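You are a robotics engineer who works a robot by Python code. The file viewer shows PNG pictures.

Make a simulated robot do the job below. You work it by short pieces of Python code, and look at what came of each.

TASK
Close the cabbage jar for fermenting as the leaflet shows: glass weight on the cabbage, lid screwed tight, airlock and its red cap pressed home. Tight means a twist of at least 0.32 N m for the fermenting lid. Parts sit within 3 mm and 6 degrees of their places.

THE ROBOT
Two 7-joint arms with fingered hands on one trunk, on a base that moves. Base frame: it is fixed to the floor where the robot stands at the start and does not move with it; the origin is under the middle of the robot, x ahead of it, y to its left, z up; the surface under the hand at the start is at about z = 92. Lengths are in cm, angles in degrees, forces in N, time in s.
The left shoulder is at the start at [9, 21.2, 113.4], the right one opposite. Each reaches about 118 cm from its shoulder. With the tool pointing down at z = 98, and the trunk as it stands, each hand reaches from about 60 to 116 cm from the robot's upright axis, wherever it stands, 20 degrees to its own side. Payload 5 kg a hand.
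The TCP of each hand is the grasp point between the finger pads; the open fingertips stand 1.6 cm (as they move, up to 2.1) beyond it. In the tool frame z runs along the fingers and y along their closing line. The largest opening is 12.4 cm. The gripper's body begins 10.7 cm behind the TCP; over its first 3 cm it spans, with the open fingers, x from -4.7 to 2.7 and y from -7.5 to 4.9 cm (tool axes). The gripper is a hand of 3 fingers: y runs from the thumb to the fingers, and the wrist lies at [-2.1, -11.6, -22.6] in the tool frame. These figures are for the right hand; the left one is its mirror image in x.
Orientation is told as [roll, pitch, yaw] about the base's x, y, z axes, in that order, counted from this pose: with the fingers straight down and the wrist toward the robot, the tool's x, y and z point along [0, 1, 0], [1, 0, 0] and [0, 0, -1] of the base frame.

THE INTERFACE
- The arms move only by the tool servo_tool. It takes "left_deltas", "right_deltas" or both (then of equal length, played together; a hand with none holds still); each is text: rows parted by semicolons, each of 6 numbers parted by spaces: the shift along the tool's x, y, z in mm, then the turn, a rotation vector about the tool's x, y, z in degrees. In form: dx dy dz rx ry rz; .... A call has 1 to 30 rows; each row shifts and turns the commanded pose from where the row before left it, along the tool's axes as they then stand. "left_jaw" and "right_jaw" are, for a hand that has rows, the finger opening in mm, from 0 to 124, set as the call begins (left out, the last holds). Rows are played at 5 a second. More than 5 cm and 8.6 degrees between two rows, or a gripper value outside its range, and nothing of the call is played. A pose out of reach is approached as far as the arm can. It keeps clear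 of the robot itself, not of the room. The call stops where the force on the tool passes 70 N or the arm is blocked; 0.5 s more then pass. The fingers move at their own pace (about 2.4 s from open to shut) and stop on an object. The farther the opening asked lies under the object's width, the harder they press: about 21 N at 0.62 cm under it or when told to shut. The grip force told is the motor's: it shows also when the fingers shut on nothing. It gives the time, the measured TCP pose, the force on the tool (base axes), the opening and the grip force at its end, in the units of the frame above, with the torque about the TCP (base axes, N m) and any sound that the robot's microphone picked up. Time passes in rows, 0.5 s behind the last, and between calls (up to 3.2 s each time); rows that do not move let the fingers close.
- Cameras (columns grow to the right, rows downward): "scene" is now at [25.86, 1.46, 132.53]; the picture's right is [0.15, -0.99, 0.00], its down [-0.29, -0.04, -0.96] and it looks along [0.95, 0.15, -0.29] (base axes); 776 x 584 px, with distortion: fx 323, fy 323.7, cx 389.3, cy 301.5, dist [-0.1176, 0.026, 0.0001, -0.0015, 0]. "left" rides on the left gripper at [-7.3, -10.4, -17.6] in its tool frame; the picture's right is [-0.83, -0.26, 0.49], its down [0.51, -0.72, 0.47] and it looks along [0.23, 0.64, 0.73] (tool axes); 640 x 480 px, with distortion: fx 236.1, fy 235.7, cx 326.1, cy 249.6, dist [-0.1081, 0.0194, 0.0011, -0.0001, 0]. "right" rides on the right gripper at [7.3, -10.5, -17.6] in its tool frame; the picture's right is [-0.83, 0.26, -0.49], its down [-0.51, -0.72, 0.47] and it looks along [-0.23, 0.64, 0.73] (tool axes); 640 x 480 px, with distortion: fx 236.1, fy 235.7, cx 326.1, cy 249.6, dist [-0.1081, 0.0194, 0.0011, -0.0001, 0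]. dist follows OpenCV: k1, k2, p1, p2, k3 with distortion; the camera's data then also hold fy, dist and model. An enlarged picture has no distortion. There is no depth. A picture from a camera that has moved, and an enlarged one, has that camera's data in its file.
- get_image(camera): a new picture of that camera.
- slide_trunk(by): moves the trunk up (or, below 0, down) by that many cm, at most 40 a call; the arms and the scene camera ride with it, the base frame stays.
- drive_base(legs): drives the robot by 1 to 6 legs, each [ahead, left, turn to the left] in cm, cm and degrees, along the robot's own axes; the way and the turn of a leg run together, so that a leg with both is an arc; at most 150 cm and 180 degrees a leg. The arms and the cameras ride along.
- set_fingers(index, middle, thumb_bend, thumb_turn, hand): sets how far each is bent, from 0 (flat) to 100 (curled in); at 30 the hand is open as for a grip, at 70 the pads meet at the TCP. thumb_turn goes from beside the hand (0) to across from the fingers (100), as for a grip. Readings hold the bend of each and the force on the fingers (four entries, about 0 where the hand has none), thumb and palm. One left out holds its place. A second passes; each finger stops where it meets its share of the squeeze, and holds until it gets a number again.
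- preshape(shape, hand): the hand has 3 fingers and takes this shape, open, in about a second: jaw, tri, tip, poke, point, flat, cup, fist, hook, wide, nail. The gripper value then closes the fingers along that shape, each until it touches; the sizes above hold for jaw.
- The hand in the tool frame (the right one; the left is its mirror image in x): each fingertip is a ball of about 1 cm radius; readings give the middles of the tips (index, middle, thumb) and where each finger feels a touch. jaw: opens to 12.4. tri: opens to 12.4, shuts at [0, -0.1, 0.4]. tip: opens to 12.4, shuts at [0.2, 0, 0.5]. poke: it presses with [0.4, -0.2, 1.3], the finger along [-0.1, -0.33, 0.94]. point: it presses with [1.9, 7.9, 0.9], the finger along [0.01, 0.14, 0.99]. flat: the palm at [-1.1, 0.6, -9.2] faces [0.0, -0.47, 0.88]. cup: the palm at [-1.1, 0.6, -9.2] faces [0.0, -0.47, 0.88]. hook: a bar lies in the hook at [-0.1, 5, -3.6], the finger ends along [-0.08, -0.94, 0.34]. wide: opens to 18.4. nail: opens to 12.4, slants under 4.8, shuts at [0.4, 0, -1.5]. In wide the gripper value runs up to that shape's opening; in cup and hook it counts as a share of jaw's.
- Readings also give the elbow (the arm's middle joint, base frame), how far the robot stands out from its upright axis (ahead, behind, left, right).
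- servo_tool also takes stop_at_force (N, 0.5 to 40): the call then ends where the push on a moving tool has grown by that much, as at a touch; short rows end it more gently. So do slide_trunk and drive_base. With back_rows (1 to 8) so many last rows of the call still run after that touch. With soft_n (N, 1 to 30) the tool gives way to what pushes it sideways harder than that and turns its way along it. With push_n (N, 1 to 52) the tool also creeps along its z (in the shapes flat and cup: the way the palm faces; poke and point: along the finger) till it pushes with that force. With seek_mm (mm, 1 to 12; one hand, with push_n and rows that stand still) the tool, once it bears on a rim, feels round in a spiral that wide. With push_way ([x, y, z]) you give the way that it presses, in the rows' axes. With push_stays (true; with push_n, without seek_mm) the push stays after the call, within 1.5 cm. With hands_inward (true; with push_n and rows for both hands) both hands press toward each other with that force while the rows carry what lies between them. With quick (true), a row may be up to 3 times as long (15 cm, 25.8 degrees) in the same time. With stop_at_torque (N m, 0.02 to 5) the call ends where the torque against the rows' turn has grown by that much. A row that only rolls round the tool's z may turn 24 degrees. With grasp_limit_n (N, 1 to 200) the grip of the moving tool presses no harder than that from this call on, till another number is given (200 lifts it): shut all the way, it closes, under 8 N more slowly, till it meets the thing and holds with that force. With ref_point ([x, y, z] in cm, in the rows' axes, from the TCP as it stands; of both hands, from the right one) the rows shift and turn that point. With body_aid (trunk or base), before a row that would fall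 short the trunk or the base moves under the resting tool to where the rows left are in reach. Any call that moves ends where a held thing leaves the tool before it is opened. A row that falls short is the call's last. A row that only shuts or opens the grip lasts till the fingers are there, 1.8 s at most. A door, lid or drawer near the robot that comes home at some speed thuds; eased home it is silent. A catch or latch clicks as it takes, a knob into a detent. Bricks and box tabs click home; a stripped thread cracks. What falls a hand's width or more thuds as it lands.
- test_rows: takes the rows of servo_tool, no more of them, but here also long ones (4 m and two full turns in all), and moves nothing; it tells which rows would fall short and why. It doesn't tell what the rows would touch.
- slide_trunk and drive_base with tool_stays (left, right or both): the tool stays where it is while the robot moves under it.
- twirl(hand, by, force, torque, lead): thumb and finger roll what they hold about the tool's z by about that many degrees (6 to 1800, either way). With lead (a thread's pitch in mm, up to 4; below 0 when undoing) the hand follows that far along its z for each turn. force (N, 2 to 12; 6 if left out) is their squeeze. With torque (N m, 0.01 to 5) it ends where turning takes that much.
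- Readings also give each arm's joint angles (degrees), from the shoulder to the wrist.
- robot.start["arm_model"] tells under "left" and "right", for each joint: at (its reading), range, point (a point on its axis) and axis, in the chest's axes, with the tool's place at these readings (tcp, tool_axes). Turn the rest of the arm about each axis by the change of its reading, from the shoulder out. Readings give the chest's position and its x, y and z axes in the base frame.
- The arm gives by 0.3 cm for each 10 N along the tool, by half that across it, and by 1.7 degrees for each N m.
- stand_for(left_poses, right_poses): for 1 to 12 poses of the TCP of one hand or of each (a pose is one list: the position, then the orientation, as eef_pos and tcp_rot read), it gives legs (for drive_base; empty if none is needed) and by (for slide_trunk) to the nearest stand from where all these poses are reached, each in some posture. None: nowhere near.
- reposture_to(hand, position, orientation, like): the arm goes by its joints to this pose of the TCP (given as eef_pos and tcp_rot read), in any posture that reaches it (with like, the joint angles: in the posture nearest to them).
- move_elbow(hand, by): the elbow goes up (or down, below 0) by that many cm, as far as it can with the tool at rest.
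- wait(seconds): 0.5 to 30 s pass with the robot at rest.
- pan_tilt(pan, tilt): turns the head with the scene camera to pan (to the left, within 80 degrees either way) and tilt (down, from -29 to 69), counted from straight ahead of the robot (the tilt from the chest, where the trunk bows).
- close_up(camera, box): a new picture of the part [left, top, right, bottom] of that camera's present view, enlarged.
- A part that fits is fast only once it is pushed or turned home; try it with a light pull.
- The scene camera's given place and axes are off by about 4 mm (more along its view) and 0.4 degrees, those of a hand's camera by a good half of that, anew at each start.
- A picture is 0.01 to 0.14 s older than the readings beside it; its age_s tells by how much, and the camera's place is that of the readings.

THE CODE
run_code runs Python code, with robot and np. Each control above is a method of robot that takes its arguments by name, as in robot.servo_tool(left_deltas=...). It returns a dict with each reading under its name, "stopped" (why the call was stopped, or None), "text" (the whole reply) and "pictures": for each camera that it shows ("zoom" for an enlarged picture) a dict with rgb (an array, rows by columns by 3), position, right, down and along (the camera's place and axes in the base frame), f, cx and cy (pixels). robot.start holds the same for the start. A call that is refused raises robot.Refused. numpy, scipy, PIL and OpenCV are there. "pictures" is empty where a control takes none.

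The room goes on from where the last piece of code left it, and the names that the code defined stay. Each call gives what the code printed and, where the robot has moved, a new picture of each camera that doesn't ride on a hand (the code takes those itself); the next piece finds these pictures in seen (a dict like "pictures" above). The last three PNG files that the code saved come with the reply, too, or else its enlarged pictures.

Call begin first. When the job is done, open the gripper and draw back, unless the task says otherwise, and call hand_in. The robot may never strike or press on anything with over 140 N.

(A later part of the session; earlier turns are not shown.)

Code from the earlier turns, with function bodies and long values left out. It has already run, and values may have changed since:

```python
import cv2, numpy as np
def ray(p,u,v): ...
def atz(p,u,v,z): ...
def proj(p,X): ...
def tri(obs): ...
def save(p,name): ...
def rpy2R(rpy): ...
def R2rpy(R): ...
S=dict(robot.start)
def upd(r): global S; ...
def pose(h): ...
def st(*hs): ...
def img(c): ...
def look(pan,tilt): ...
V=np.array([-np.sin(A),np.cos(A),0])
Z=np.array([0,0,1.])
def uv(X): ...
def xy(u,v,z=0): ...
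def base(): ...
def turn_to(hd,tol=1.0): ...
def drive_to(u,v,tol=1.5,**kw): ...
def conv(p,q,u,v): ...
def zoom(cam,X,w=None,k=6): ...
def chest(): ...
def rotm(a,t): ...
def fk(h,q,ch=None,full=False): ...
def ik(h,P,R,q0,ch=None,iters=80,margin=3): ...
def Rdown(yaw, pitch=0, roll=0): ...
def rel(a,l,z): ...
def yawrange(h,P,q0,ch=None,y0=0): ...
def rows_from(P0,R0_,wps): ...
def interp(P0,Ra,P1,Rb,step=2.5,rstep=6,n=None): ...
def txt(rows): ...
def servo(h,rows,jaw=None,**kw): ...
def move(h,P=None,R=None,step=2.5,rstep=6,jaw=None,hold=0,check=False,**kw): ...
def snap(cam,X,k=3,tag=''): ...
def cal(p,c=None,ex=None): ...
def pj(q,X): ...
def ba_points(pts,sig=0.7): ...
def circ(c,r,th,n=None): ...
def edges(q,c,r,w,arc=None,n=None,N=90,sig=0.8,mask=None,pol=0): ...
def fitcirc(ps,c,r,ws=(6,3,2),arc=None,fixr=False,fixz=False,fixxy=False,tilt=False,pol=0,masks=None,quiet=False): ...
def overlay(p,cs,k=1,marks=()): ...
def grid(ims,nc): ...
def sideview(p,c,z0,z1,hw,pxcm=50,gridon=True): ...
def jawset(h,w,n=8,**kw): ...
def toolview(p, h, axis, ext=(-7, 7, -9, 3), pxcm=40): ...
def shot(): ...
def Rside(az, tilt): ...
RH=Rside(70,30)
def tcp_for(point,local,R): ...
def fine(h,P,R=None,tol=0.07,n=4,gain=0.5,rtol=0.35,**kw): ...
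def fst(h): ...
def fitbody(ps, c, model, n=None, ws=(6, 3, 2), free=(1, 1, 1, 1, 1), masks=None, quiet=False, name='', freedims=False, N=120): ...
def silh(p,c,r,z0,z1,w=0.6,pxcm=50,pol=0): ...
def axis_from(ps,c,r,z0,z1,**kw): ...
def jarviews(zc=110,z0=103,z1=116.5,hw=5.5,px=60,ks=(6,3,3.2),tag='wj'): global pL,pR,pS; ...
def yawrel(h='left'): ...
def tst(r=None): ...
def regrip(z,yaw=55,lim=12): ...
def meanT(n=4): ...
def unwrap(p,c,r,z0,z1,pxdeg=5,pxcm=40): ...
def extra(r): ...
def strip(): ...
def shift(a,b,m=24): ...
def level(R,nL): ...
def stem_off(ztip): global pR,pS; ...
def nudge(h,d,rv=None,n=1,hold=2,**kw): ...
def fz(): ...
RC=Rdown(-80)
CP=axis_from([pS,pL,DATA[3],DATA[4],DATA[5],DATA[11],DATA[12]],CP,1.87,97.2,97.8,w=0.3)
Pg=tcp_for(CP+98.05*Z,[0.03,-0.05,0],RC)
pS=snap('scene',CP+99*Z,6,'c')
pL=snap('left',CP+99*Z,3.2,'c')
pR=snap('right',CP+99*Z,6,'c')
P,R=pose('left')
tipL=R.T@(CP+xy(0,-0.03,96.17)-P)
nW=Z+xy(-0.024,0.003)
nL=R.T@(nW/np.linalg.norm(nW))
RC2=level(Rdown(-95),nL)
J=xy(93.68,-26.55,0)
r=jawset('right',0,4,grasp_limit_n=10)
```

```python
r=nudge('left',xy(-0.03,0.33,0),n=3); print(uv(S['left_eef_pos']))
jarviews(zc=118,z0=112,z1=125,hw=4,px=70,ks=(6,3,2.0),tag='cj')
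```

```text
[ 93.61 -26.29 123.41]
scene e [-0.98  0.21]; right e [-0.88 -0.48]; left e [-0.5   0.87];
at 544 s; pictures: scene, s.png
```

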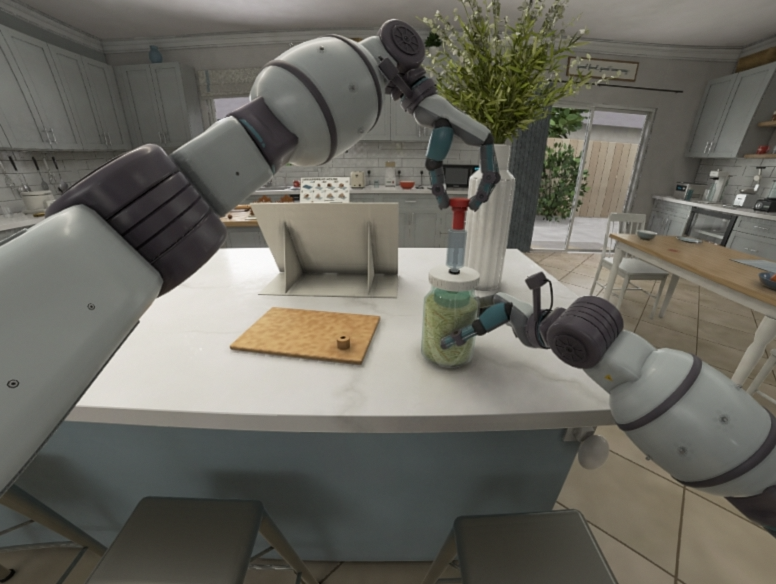

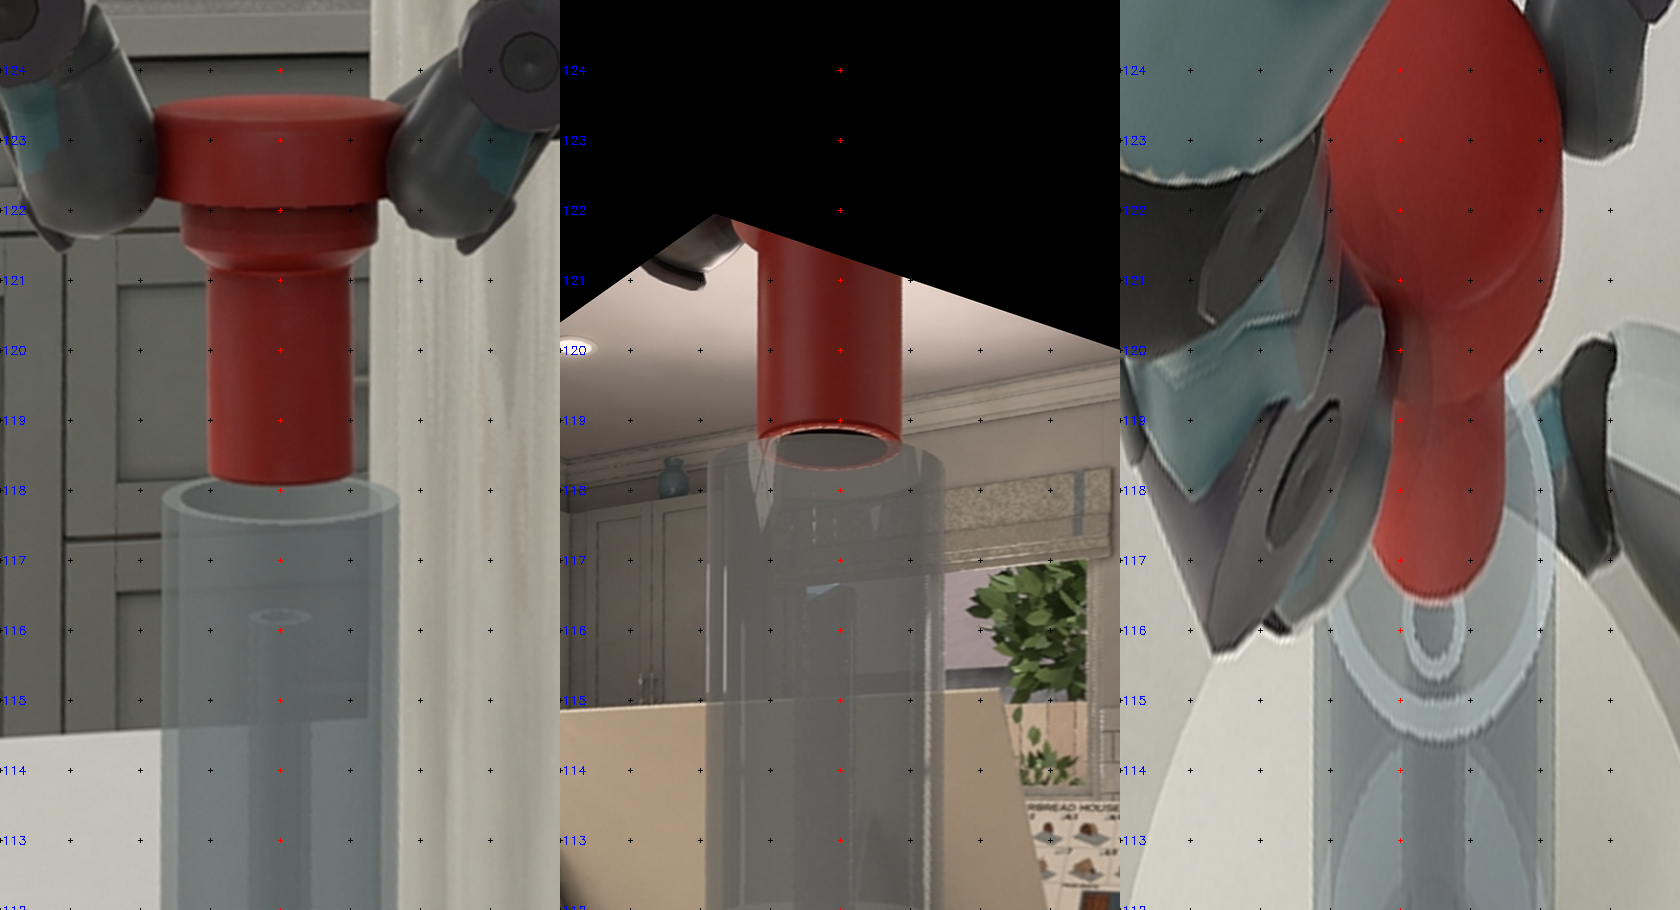

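```python
r=nudge('left',xy(0.02,0.03,-3.2),n=16,hold=2,stop_at_force=3); print(r['stopped'],extra(r)); print(uv(S['left_eef_pos']),uv(S['left_wrist_force'])); fst('left')
jarviews(zc=117,z0=111,z1=123,hw=4,px=70,ks=(6,3,2.0),tag='cj')
```

```text
None []
[ 93.65 -26.3  120.37] [-0.65 -0.74 -0.3 ]
left [[-1.25, 2.31, 0.41], [1.24, 2.29, 0.36], [-0.1, -2.72, 0.36]] [61.0, 62.0, 60.0, 100.0] ff [4.8, 3.9, 0.0, 0.0, 7.7, 0.1] touch [[-1.04, 1.59, 0.47], [0.78, 1.57, 0.42], [0.04, -1.92, 0.46]] g 8.5 w 2.92
scene e [-0.98  0.21]; right e [-0.87 -0.49]; left e [-0.49  0.87];
at 548 s; pictures: scene, s.png
```

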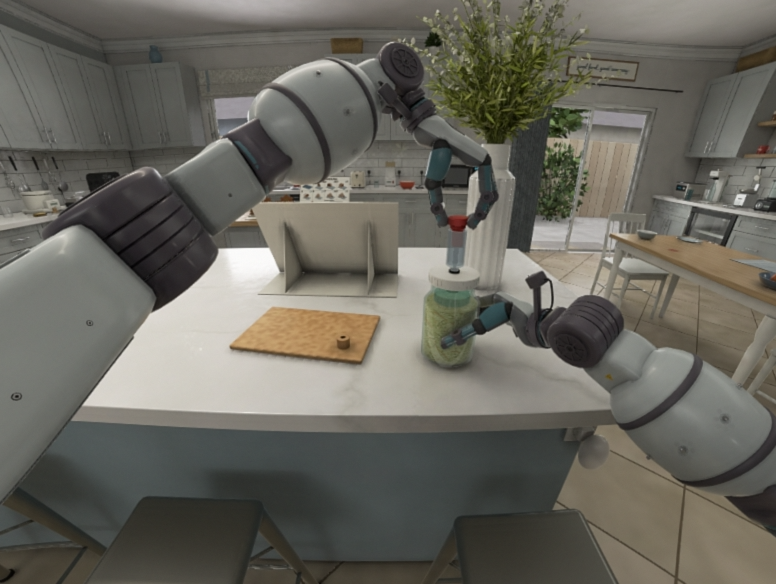

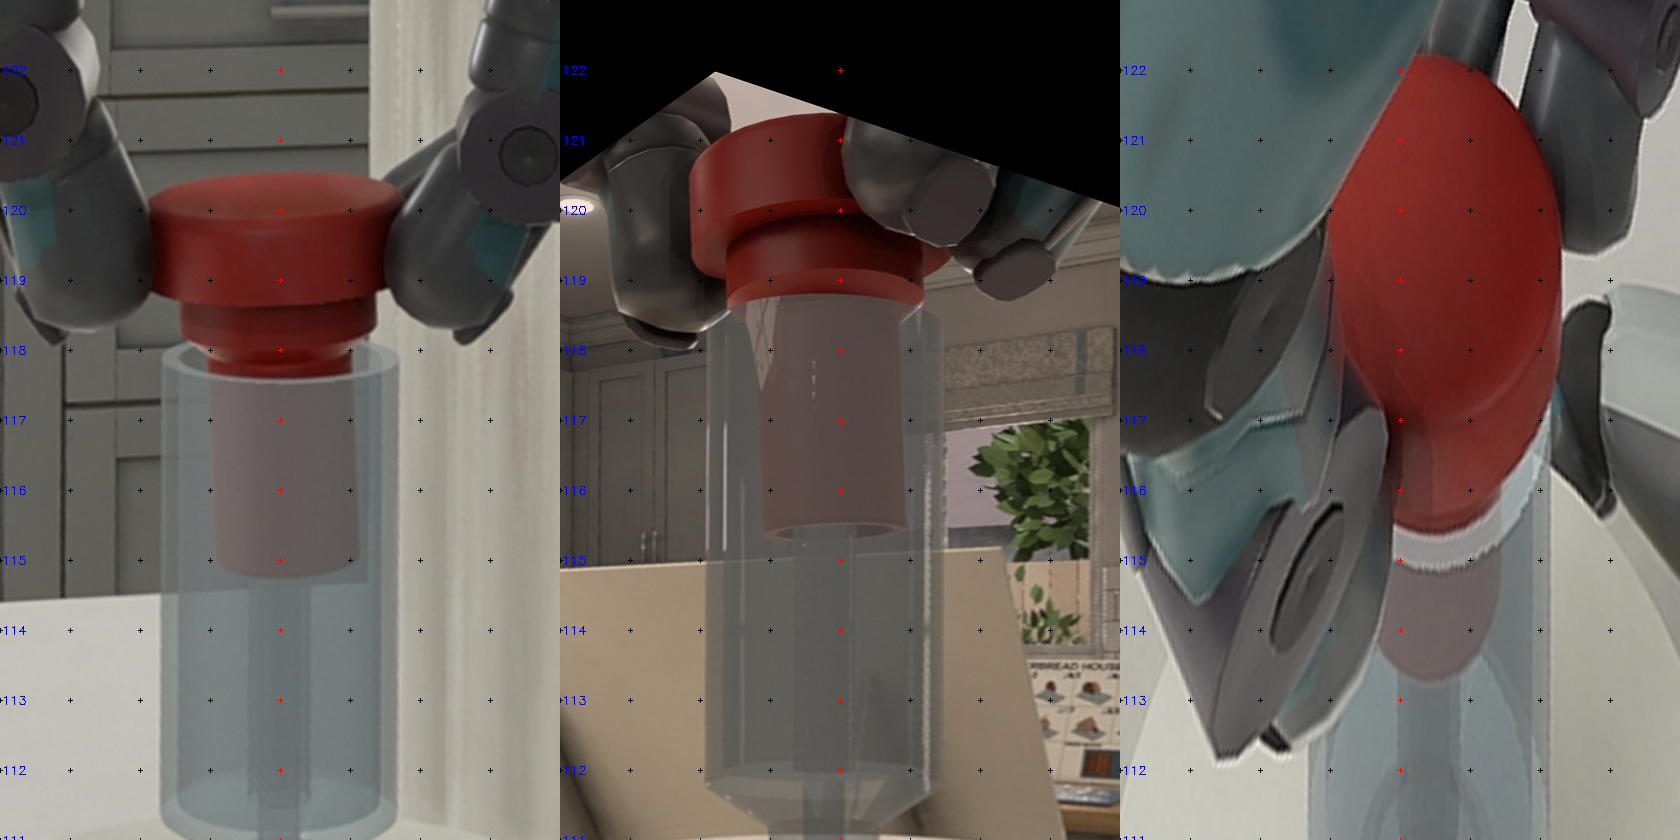

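```python
r=nudge('left',xy(0,0,-0.1),rv=-1.8*V,n=3,hold=1,ref_point=[0.0,0.0,1.8]); print(uv(S['left_eef_pos']),S['left_tcp_rot'],uv(S['left_wrist_force']))
r=nudge('left',-1.45*Z,n=18,hold=0,stop_at_force=6); print(r['stopped'],extra(r)); print(uv(S['left_eef_pos']),uv(S['left_wrist_force'])); fst('left')
jarviews(zc=116,z0=109,z1=122,hw=4,px=70,ks=(6,3,2.0),tag='cj')
```

```text
[ 93.66 -26.32 120.38] [-0.7, 0.7, -167.9] [-0.67  0.21 -0.4 ]
None []
[ 93.73 -26.25 119.12] [-1.29 -0.75  5.4 ]
left [[-1.25, 2.31, 0.41], [1.33, 2.41, 0.44], [0.07, -2.73, 0.43]] [61.0, 61.0, 60.0, 100.0] ff [5.0, 4.3, 0.1, 0.1, 7.4, 0.0] touch [[-0.98, 1.57, 0.5], [0.87, 1.74, 0.53], [0.16, -1.81, 0.44]] g 7.7 w 2.85
scene e [-0.98  0.21]; right e [-0.87 -0.5 ]; left e [-0.5   0.87];
at 553 s; pictures: scene, s.png
```

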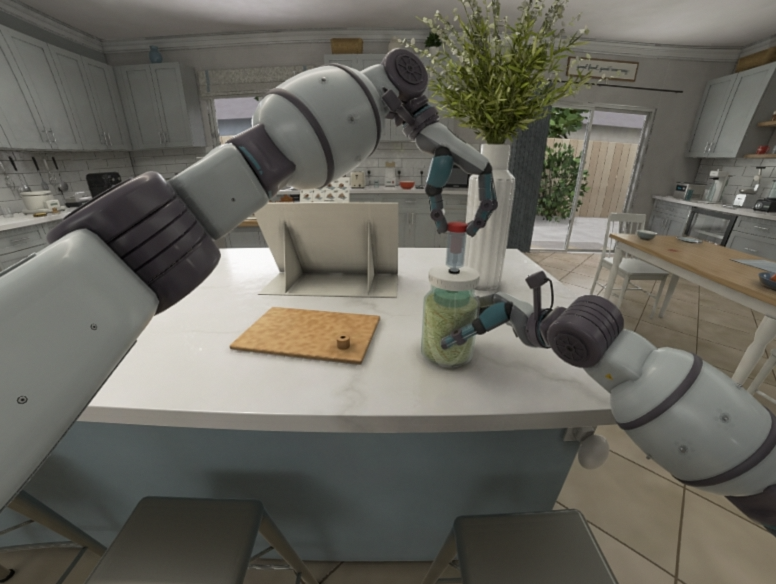

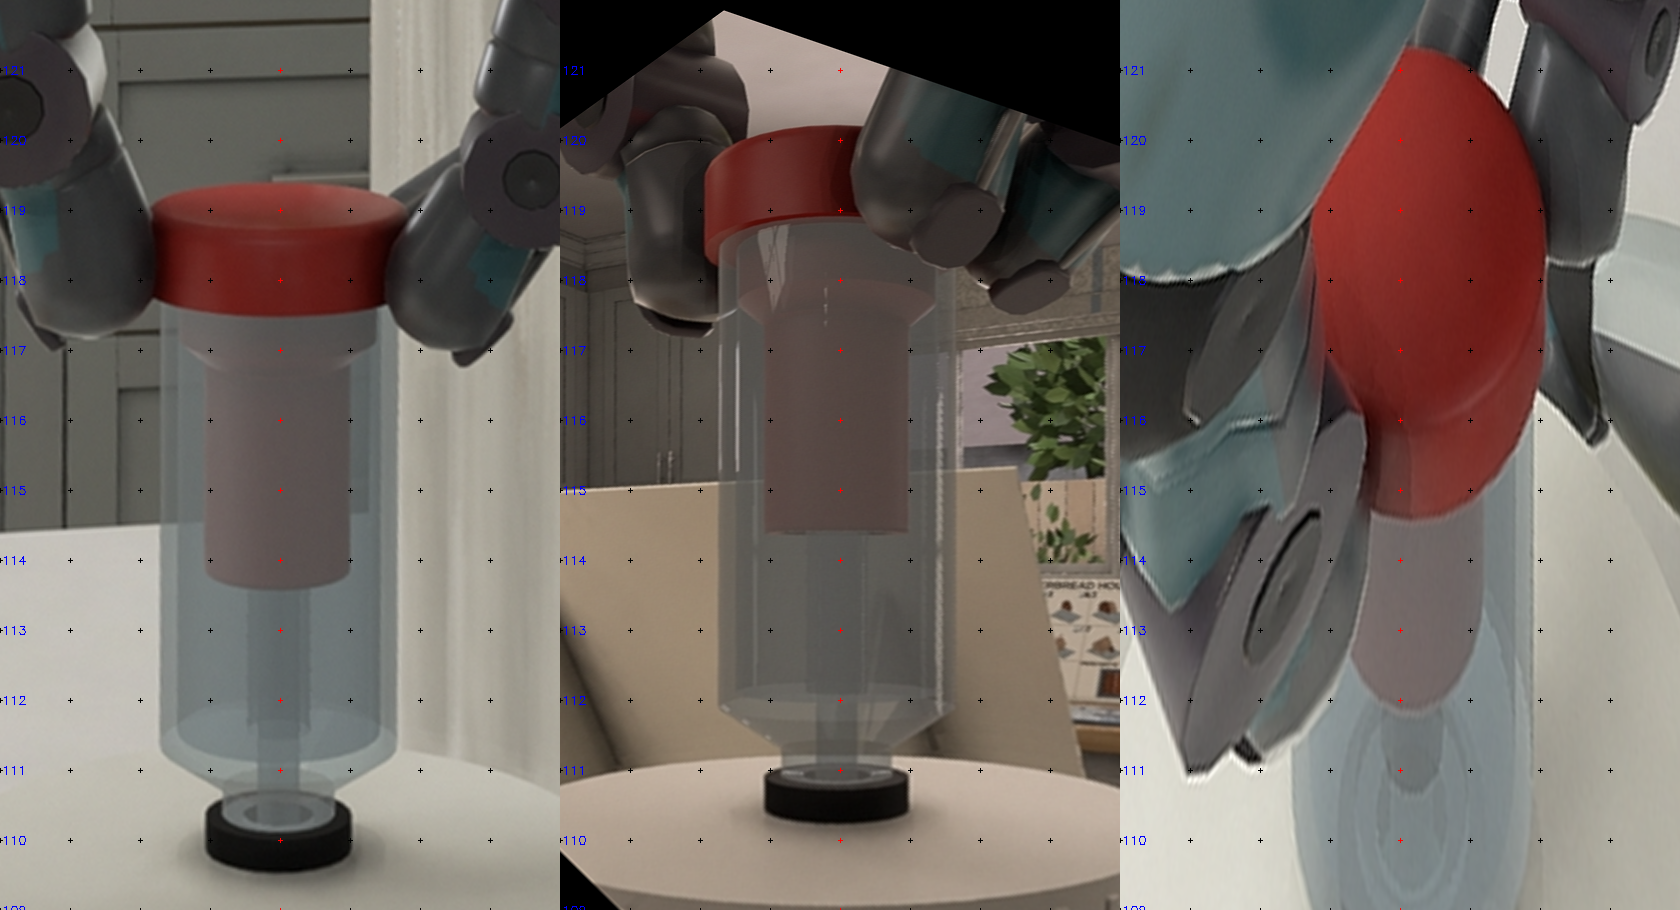

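```python
r=jawset('left',0,4,grasp_limit_n=12); print(extra(r)); fst('left')
for f in (8,11):
    r=servo('left',[np.zeros(6)]*10,push_n=f); print(f,r['stopped'],extra(r),S['left_eef_pos'][2],uv(S['left_mean force'])); fst('left')
    if extra(r): break
jarviews(zc=116,z0=109,z1=122,hw=4,px=70,ks=(6,3,2.0),tag='cj')
```

```text
[]
left [[-1.32, 2.32, 0.43], [1.26, 2.24, 0.46], [0.07, -2.73, 0.43]] [61.0, 61.0, 60.0, 100.0] ff [6.3, 6.3, 0.0, 0.1, 11.4, 0.0] touch [[-1.01, 1.57, 0.55], [0.81, 1.69, 0.49], [0.03, -1.88, 0.27]] g 12.9 w 2.88
8 None [] 119.07 [-0.34 -0.25  7.27]
left [[-1.32, 2.32, 0.43], [1.25, 2.32, 0.43], [0.07, -2.73, 0.43]] [61.0, 61.0, 60.0, 100.0] ff [6.9, 5.6, 0.0, 0.1, 11.7, 0.0] touch [[-1.04, 1.61, 0.56], [0.88, 1.67, 0.48], [0.04, -1.98, 0.51]] g 11.2 w 2.89
11 None ['heard: snap'] 119.02 [ 0.01 -0.16 10.51]
left [[-1.32, 2.32, 0.43], [1.25, 2.32, 0.43], [-0.1, -2.74, 0.38]] [61.0, 62.0, 60.0, 100.0] ff [7.0, 5.8, 0.0, 0.1, 12.3, 0.1] touch [[-0.97, 1.6, 0.46], [0.85, 1.62, 0.38], [0.03, -1.91, 0.42]] g 12.0 w 2.86
scene e [-0.98  0.21]; right e [-0.87 -0.49]; left e [-0.51  0.86];
at 558 s; pictures: scene, s.png
```

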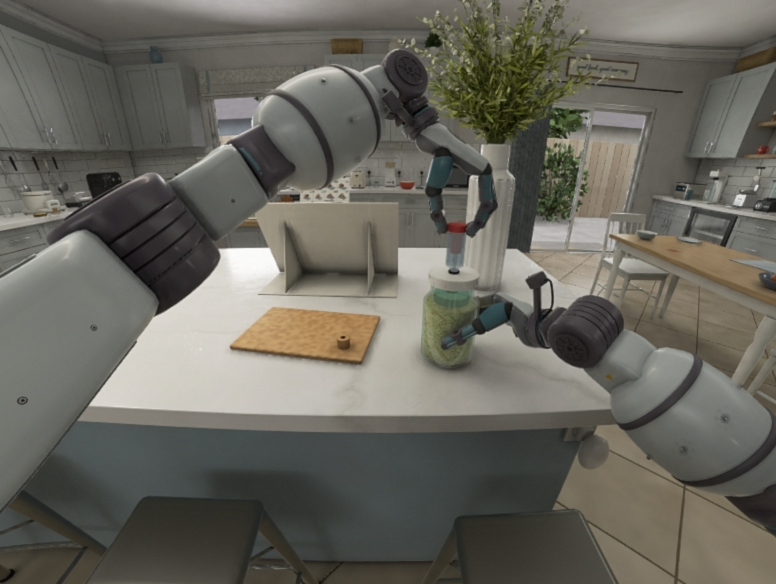

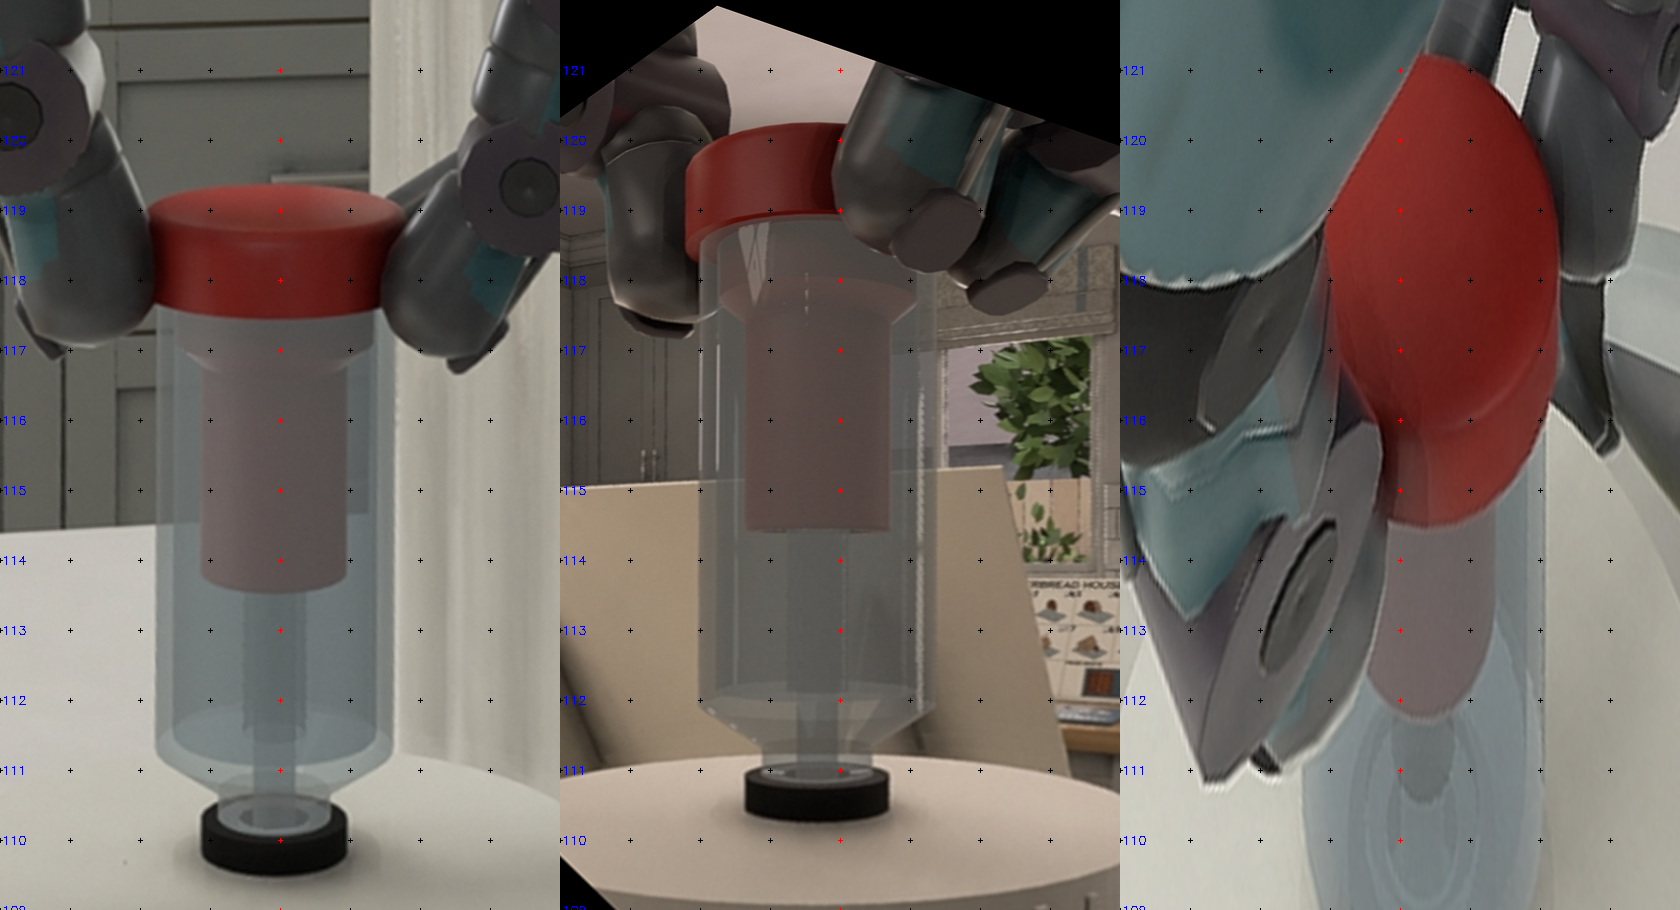

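```python
r=nudge('left',0.45*Z,n=4,hold=1); print(extra(r),end=' '); fz()
for i in range(14):
    if S['left_mean force'][2]<-1.5: break
    r=nudge('left',0.08*Z,hold=1); print(extra(r),end=' '); fz()
pS=snap('scene',J+115*Z,6,'cj'); a=sideview(pS,J,108,121,4,70)
r=servo('left',[np.zeros(6)]*14,push_n=12); print(r['stopped'],extra(r),S['left_eef_pos'][2],S['left_mean force'])
r=nudge('left',0.35*Z,n=3,hold=1); fz()
r=jawset('left',6.5,8); fst('left'); print(extra(r))
r=move('left',pose('left')[0]+7*Z,Rdown(-95),step=1.0,hold=1); print(extra(r))
pS=snap('scene',J+115*Z,6,'cj'); pR=snap('right',J+115*Z,2,'cj'); save(np.hstack([a,sideview(pS,J,108,121,4,70),sideview(pR,J,108,121,4,70)]),'s.png')
```

```text
[] z 119.14 meanF [-0.34  1.82  3.54] tips z [0.43, 0.43, 0.3] []
[] z 119.14 meanF [0.27 2.2  2.12] tips z [0.43, 0.43, 0.3] []
[] z 119.14 meanF [0.48 2.02 2.28] tips z [0.43, 0.43, 0.3] []
[] z 119.17 meanF [0.23 3.08 0.64] tips z [0.43, 0.43, 0.26] []
[] z 119.17 meanF [0.09 2.63 0.85] tips z [0.43, 0.43, 0.26] []
[] z 119.08 meanF [ 0.37  2.06 -3.01] tips z [0.43, 0.45, 0.26] []
None [] 118.89 [0.3, 0.11, 11.2]
z 119.09 meanF [0.53 1.58 4.61] tips z [0.43, 0.42, 0.26] []
left [[-1.27, 4.2, 0.51], [1.21, 4.24, 0.52], [-0.03, -4.26, 0.27]] [49.0, 49.0, 52.0, 100.0] ff [0.0, 0.0, 0.0, 0.0, 0.0, 0.1] touch [[-1.07, 1.54, 0.46], [0.91, 1.7, 0.49], [-0.06, -1.78, 0.3]] g 0.1 w 6.27
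[]
left at uv [ 93.8  -26.35 125.8 ] err [ 0.04 -0.26 -0.33] roterr 0.2 F [-0.74  0.65  0.6 ] []
[]
at 579 s; pictures: scene, s.png
```

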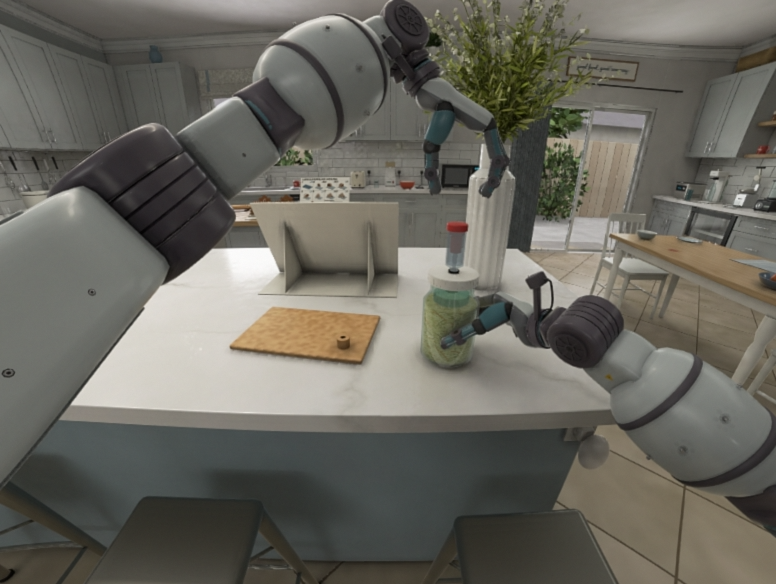

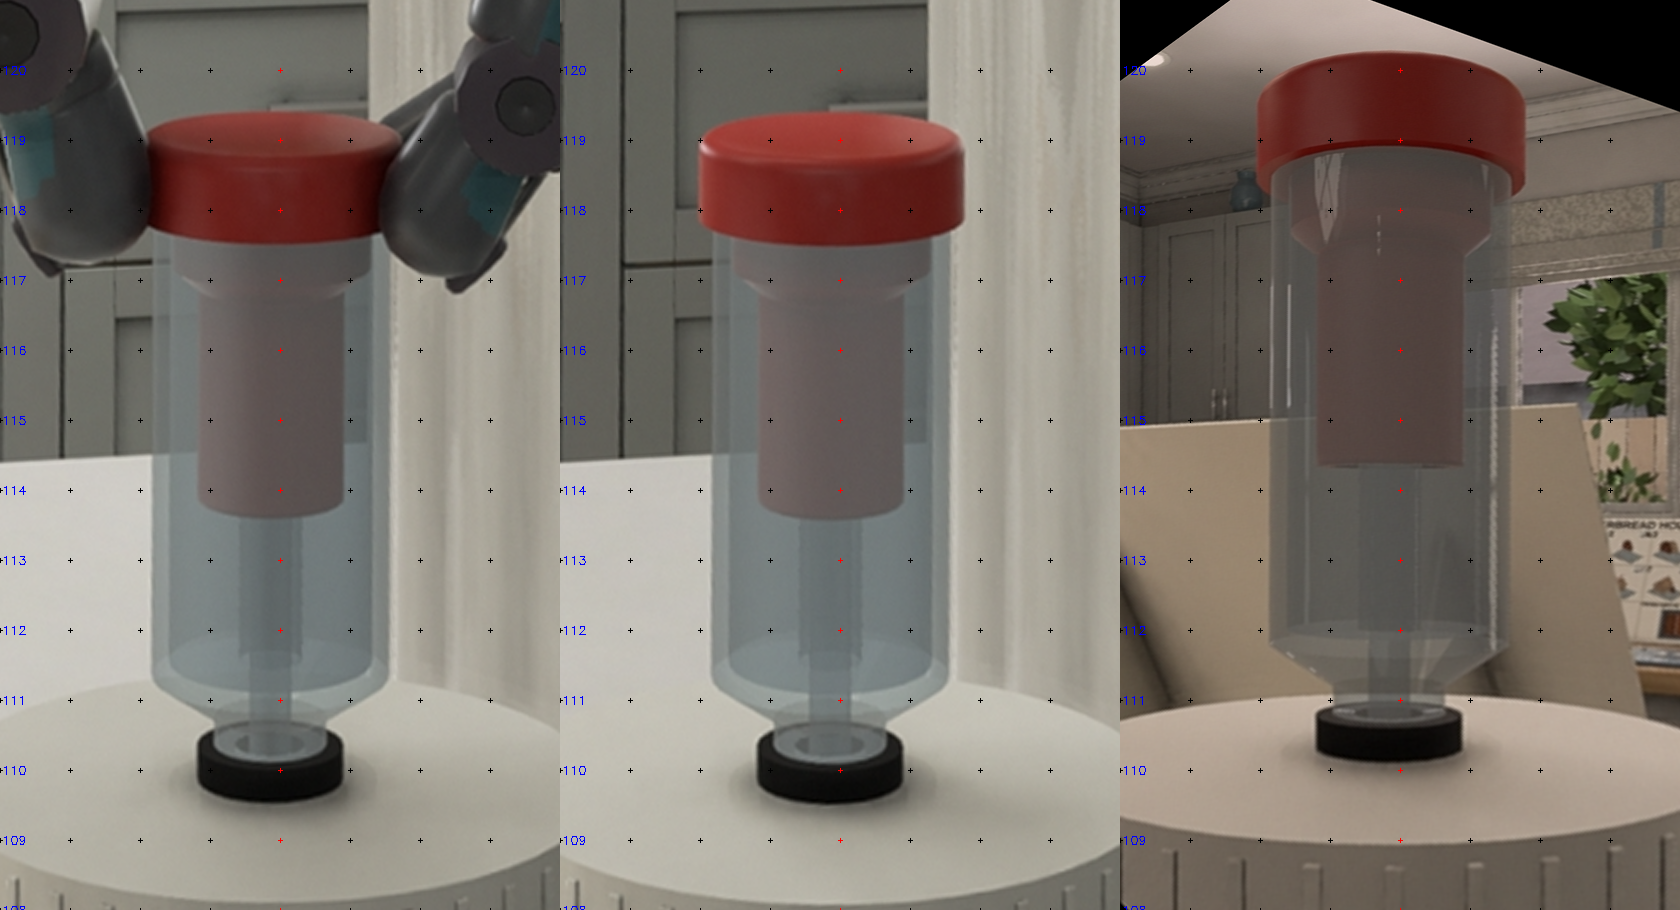

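```python
r=jawset('right',15.0,8,grasp_limit_n=200); fst('right')
r=move('right',pose('right')[0]-17*RH[:,2]+1*Z,RH,step=1.0,hold=1); print(extra(r))
r=move('left',xy(118,-16,126),Rdown(-60),step=2,jaw=124,hold=2); print(extra(r))
upd(robot.wait(seconds=3))
pS=snap('scene',J+105*Z,3.2,'f'); pR=snap('right',J+106*Z,1.9,'f'); pL=snap('left',J+105*Z,2.6,'f')
print('neck'); Jn=axis_from([pS,pR],J,4.17,106.3,107.0,w=0.35,pol=1)
print('body'); Jb=axis_from([pS,pR,pL],J,5.45,99,103,w=0.3,pol=1)
print('weight'); Wc=axis_from([pS,pR,pL],J,3.5,104.5,105.0,w=0.35,pol=1)
save(np.hstack([sideview(p,J,89,121,7,30,gridon=False) for p in (pS,pR,pL)]),'s.png')
st('left','right')
```

```text
right [[0.77, 8.46, -0.48], [-1.58, 8.36, -0.28], [-0.02, -8.51, -0.49]] [25.0, 25.0, 0.0, 100.0] ff [0.0, 0.0, 0.1, 0.1, 0.0, 0.0] touch [[0.88, 5.15, 0.59], [-1.43, 5.0, 0.58], [0.13, -5.59, -0.79]] g 0.1 w 14.92
right at uv [ 78.67 -21.   108.26] err [-0.08  0.07 -0.1 ] roterr 0.3 F [0.25 0.13 0.1 ] []
[]
left at uv [117.93 -15.74 125.98] err [-0.07  0.26 -0.02] roterr 0.2 F [-0.2   0.38  0.6 ] []
[]
neck
   scene e [-0.98  0.21] off -0.21 r 4.15
   right e [-0.66 -0.75] off -0.34 r 4.17
axis [ 93.94 -26.34   0.  ] res [-0. -0.]
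body
   scene e [-0.98  0.21] off -0.18 r 5.50
   right e [-0.66 -0.75] off -0.12 r 5.25
   left e [-0.6  0.8] off 0.20 r 5.55
axis [ 93.78 -26.36   0.  ] res [-0.12  0.08  0.11]
weight
   scene e [-0.98  0.21] off -0.20 r 3.50
   right e [-0.66 -0.75] off -0.04 r 3.68
   left e [-0.6  0.8] off -0.17 r 3.35
axis [ 93.86 -26.64   0.  ] res [-0.01  0.01  0.01]
t 592.4 stopped: None base [84.34, 86.12, -72.7] out [87.2, 29.1, 60.2, 73.8] trunk [-32.1, 24.2]
  left pos [117.22, 20.7, 126.0] rot [-0.1, 0.2, -132.5] F [0.3, -0.7, 0.6] T [-0.04, -0.01, -0.02] w 11.89 g 0.1
    q [138.0, 42.0, -64.7, 91.2, 105.9, -87.0, -3.5] elb [146.5, 58.45, 123.56] ff [0.0, 0.0, 0.0, 0.1, 0.0, 0.0]
  right pos [81.39, 3.76, 108.25] rot [59.8, -0.2, -92.8] F [0.1, -0.5, 0.3] T [0.02, 0.0, 0.02] w 14.92 g 0.1
    q [77.2, 66.4, -26.2, 115.4, -108.7, 48.7, -98.7] elb [30.51, 42.51, 99.99] ff [0.0, 0.0, 0.0, 0.0, 0.0, 0.1]
at 592 s; pictures: scene, s.png
```

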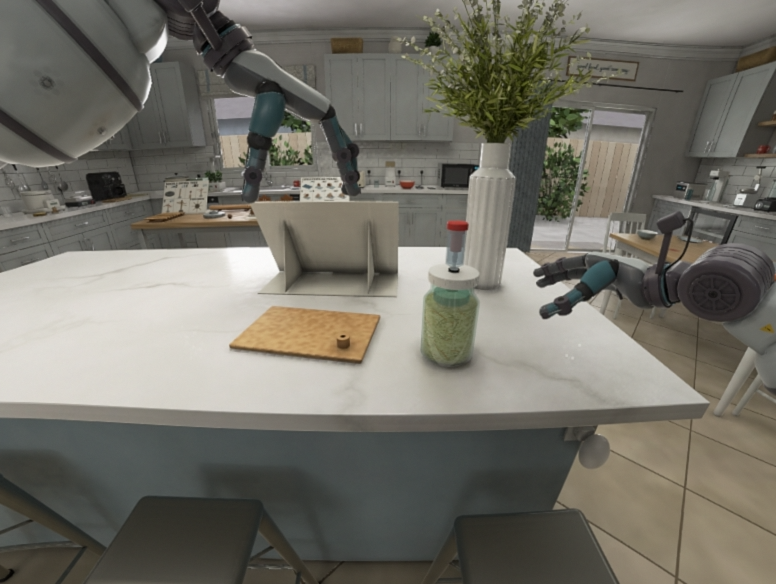

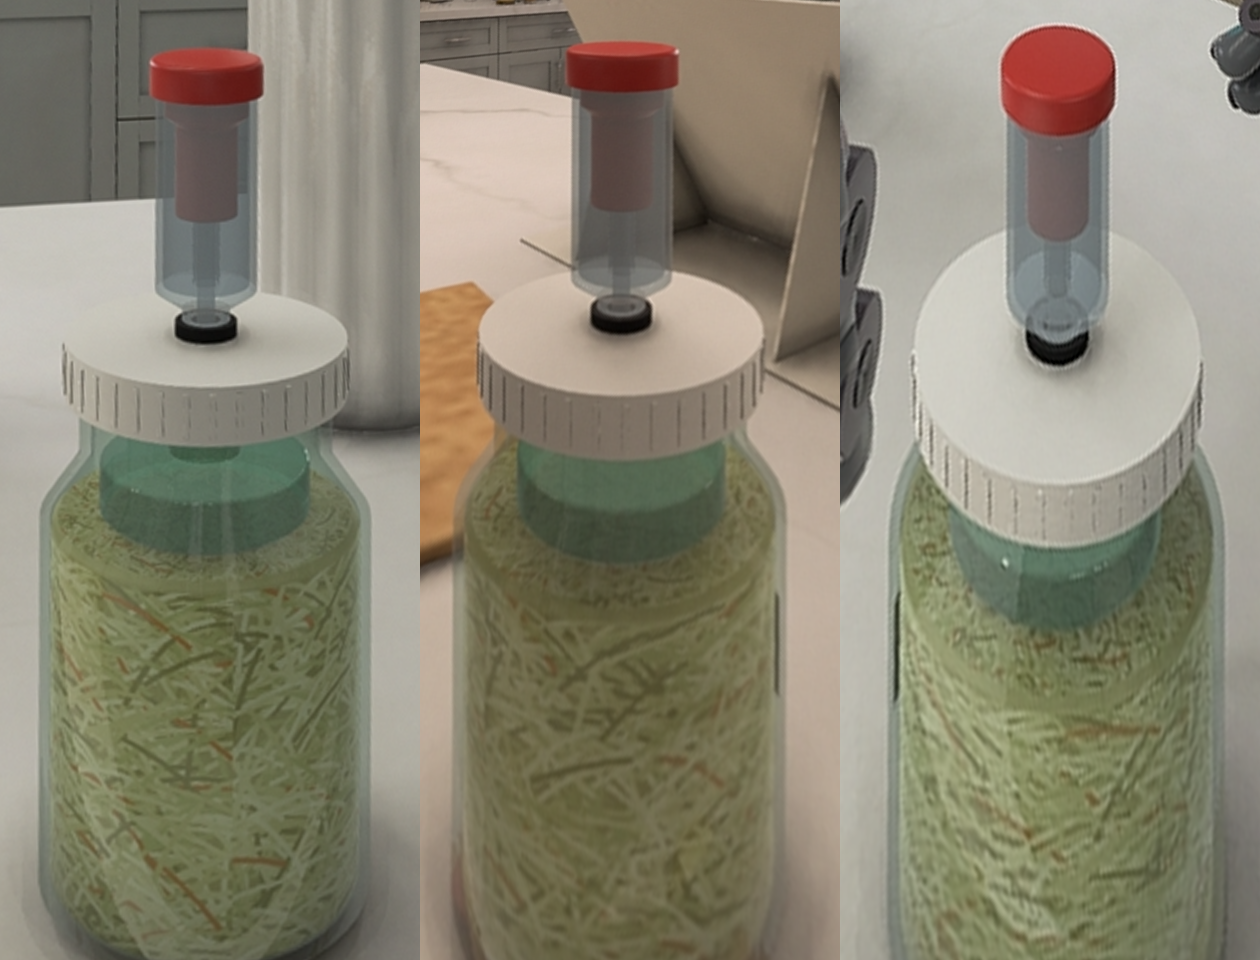

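```python
J=xy(93.84,-26.38,0)
pS=snap('scene',J+105*Z,6,'f'); pR=snap('right',J+105*Z,4,'f'); pL=snap('left',J+105*Z,5,'f')
save(np.hstack([sideview(p,J,100,109,6.5,50) for p in (pS,pR,pL)]),'s.png')
```

```text
at 592 s; pictures: s.png
```

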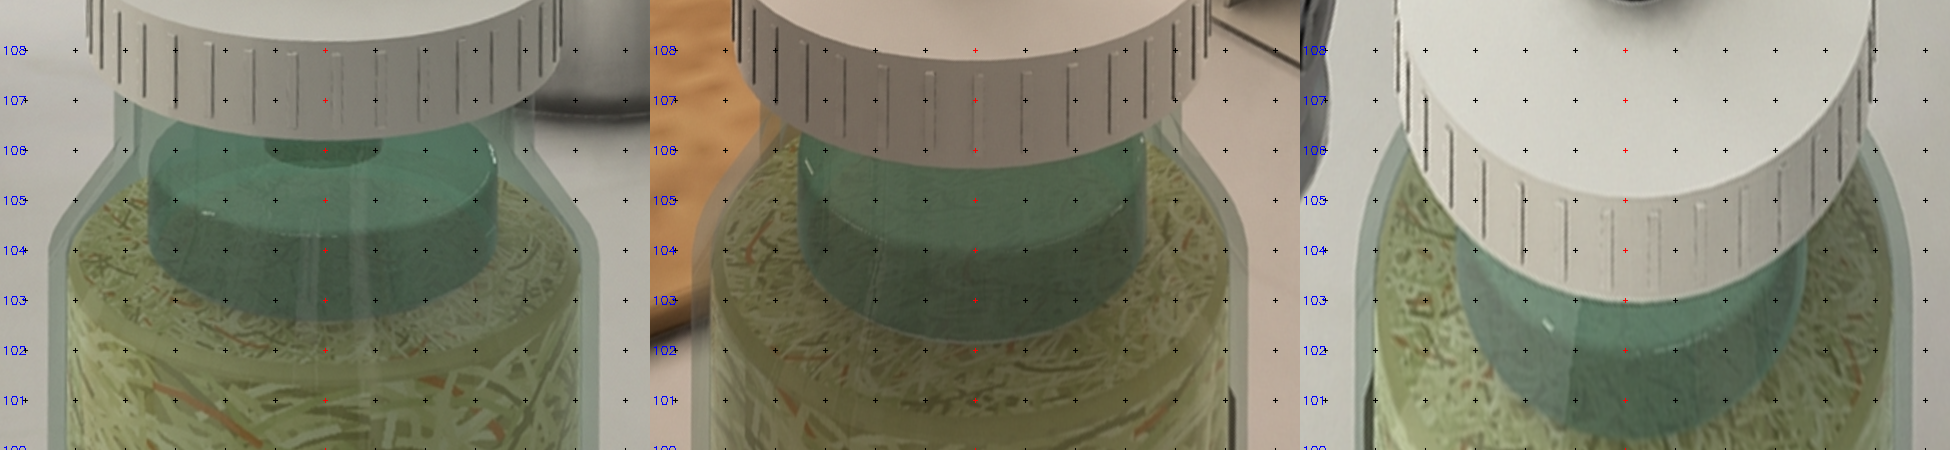

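Request:
hand_in()

```text
Handed in.
```

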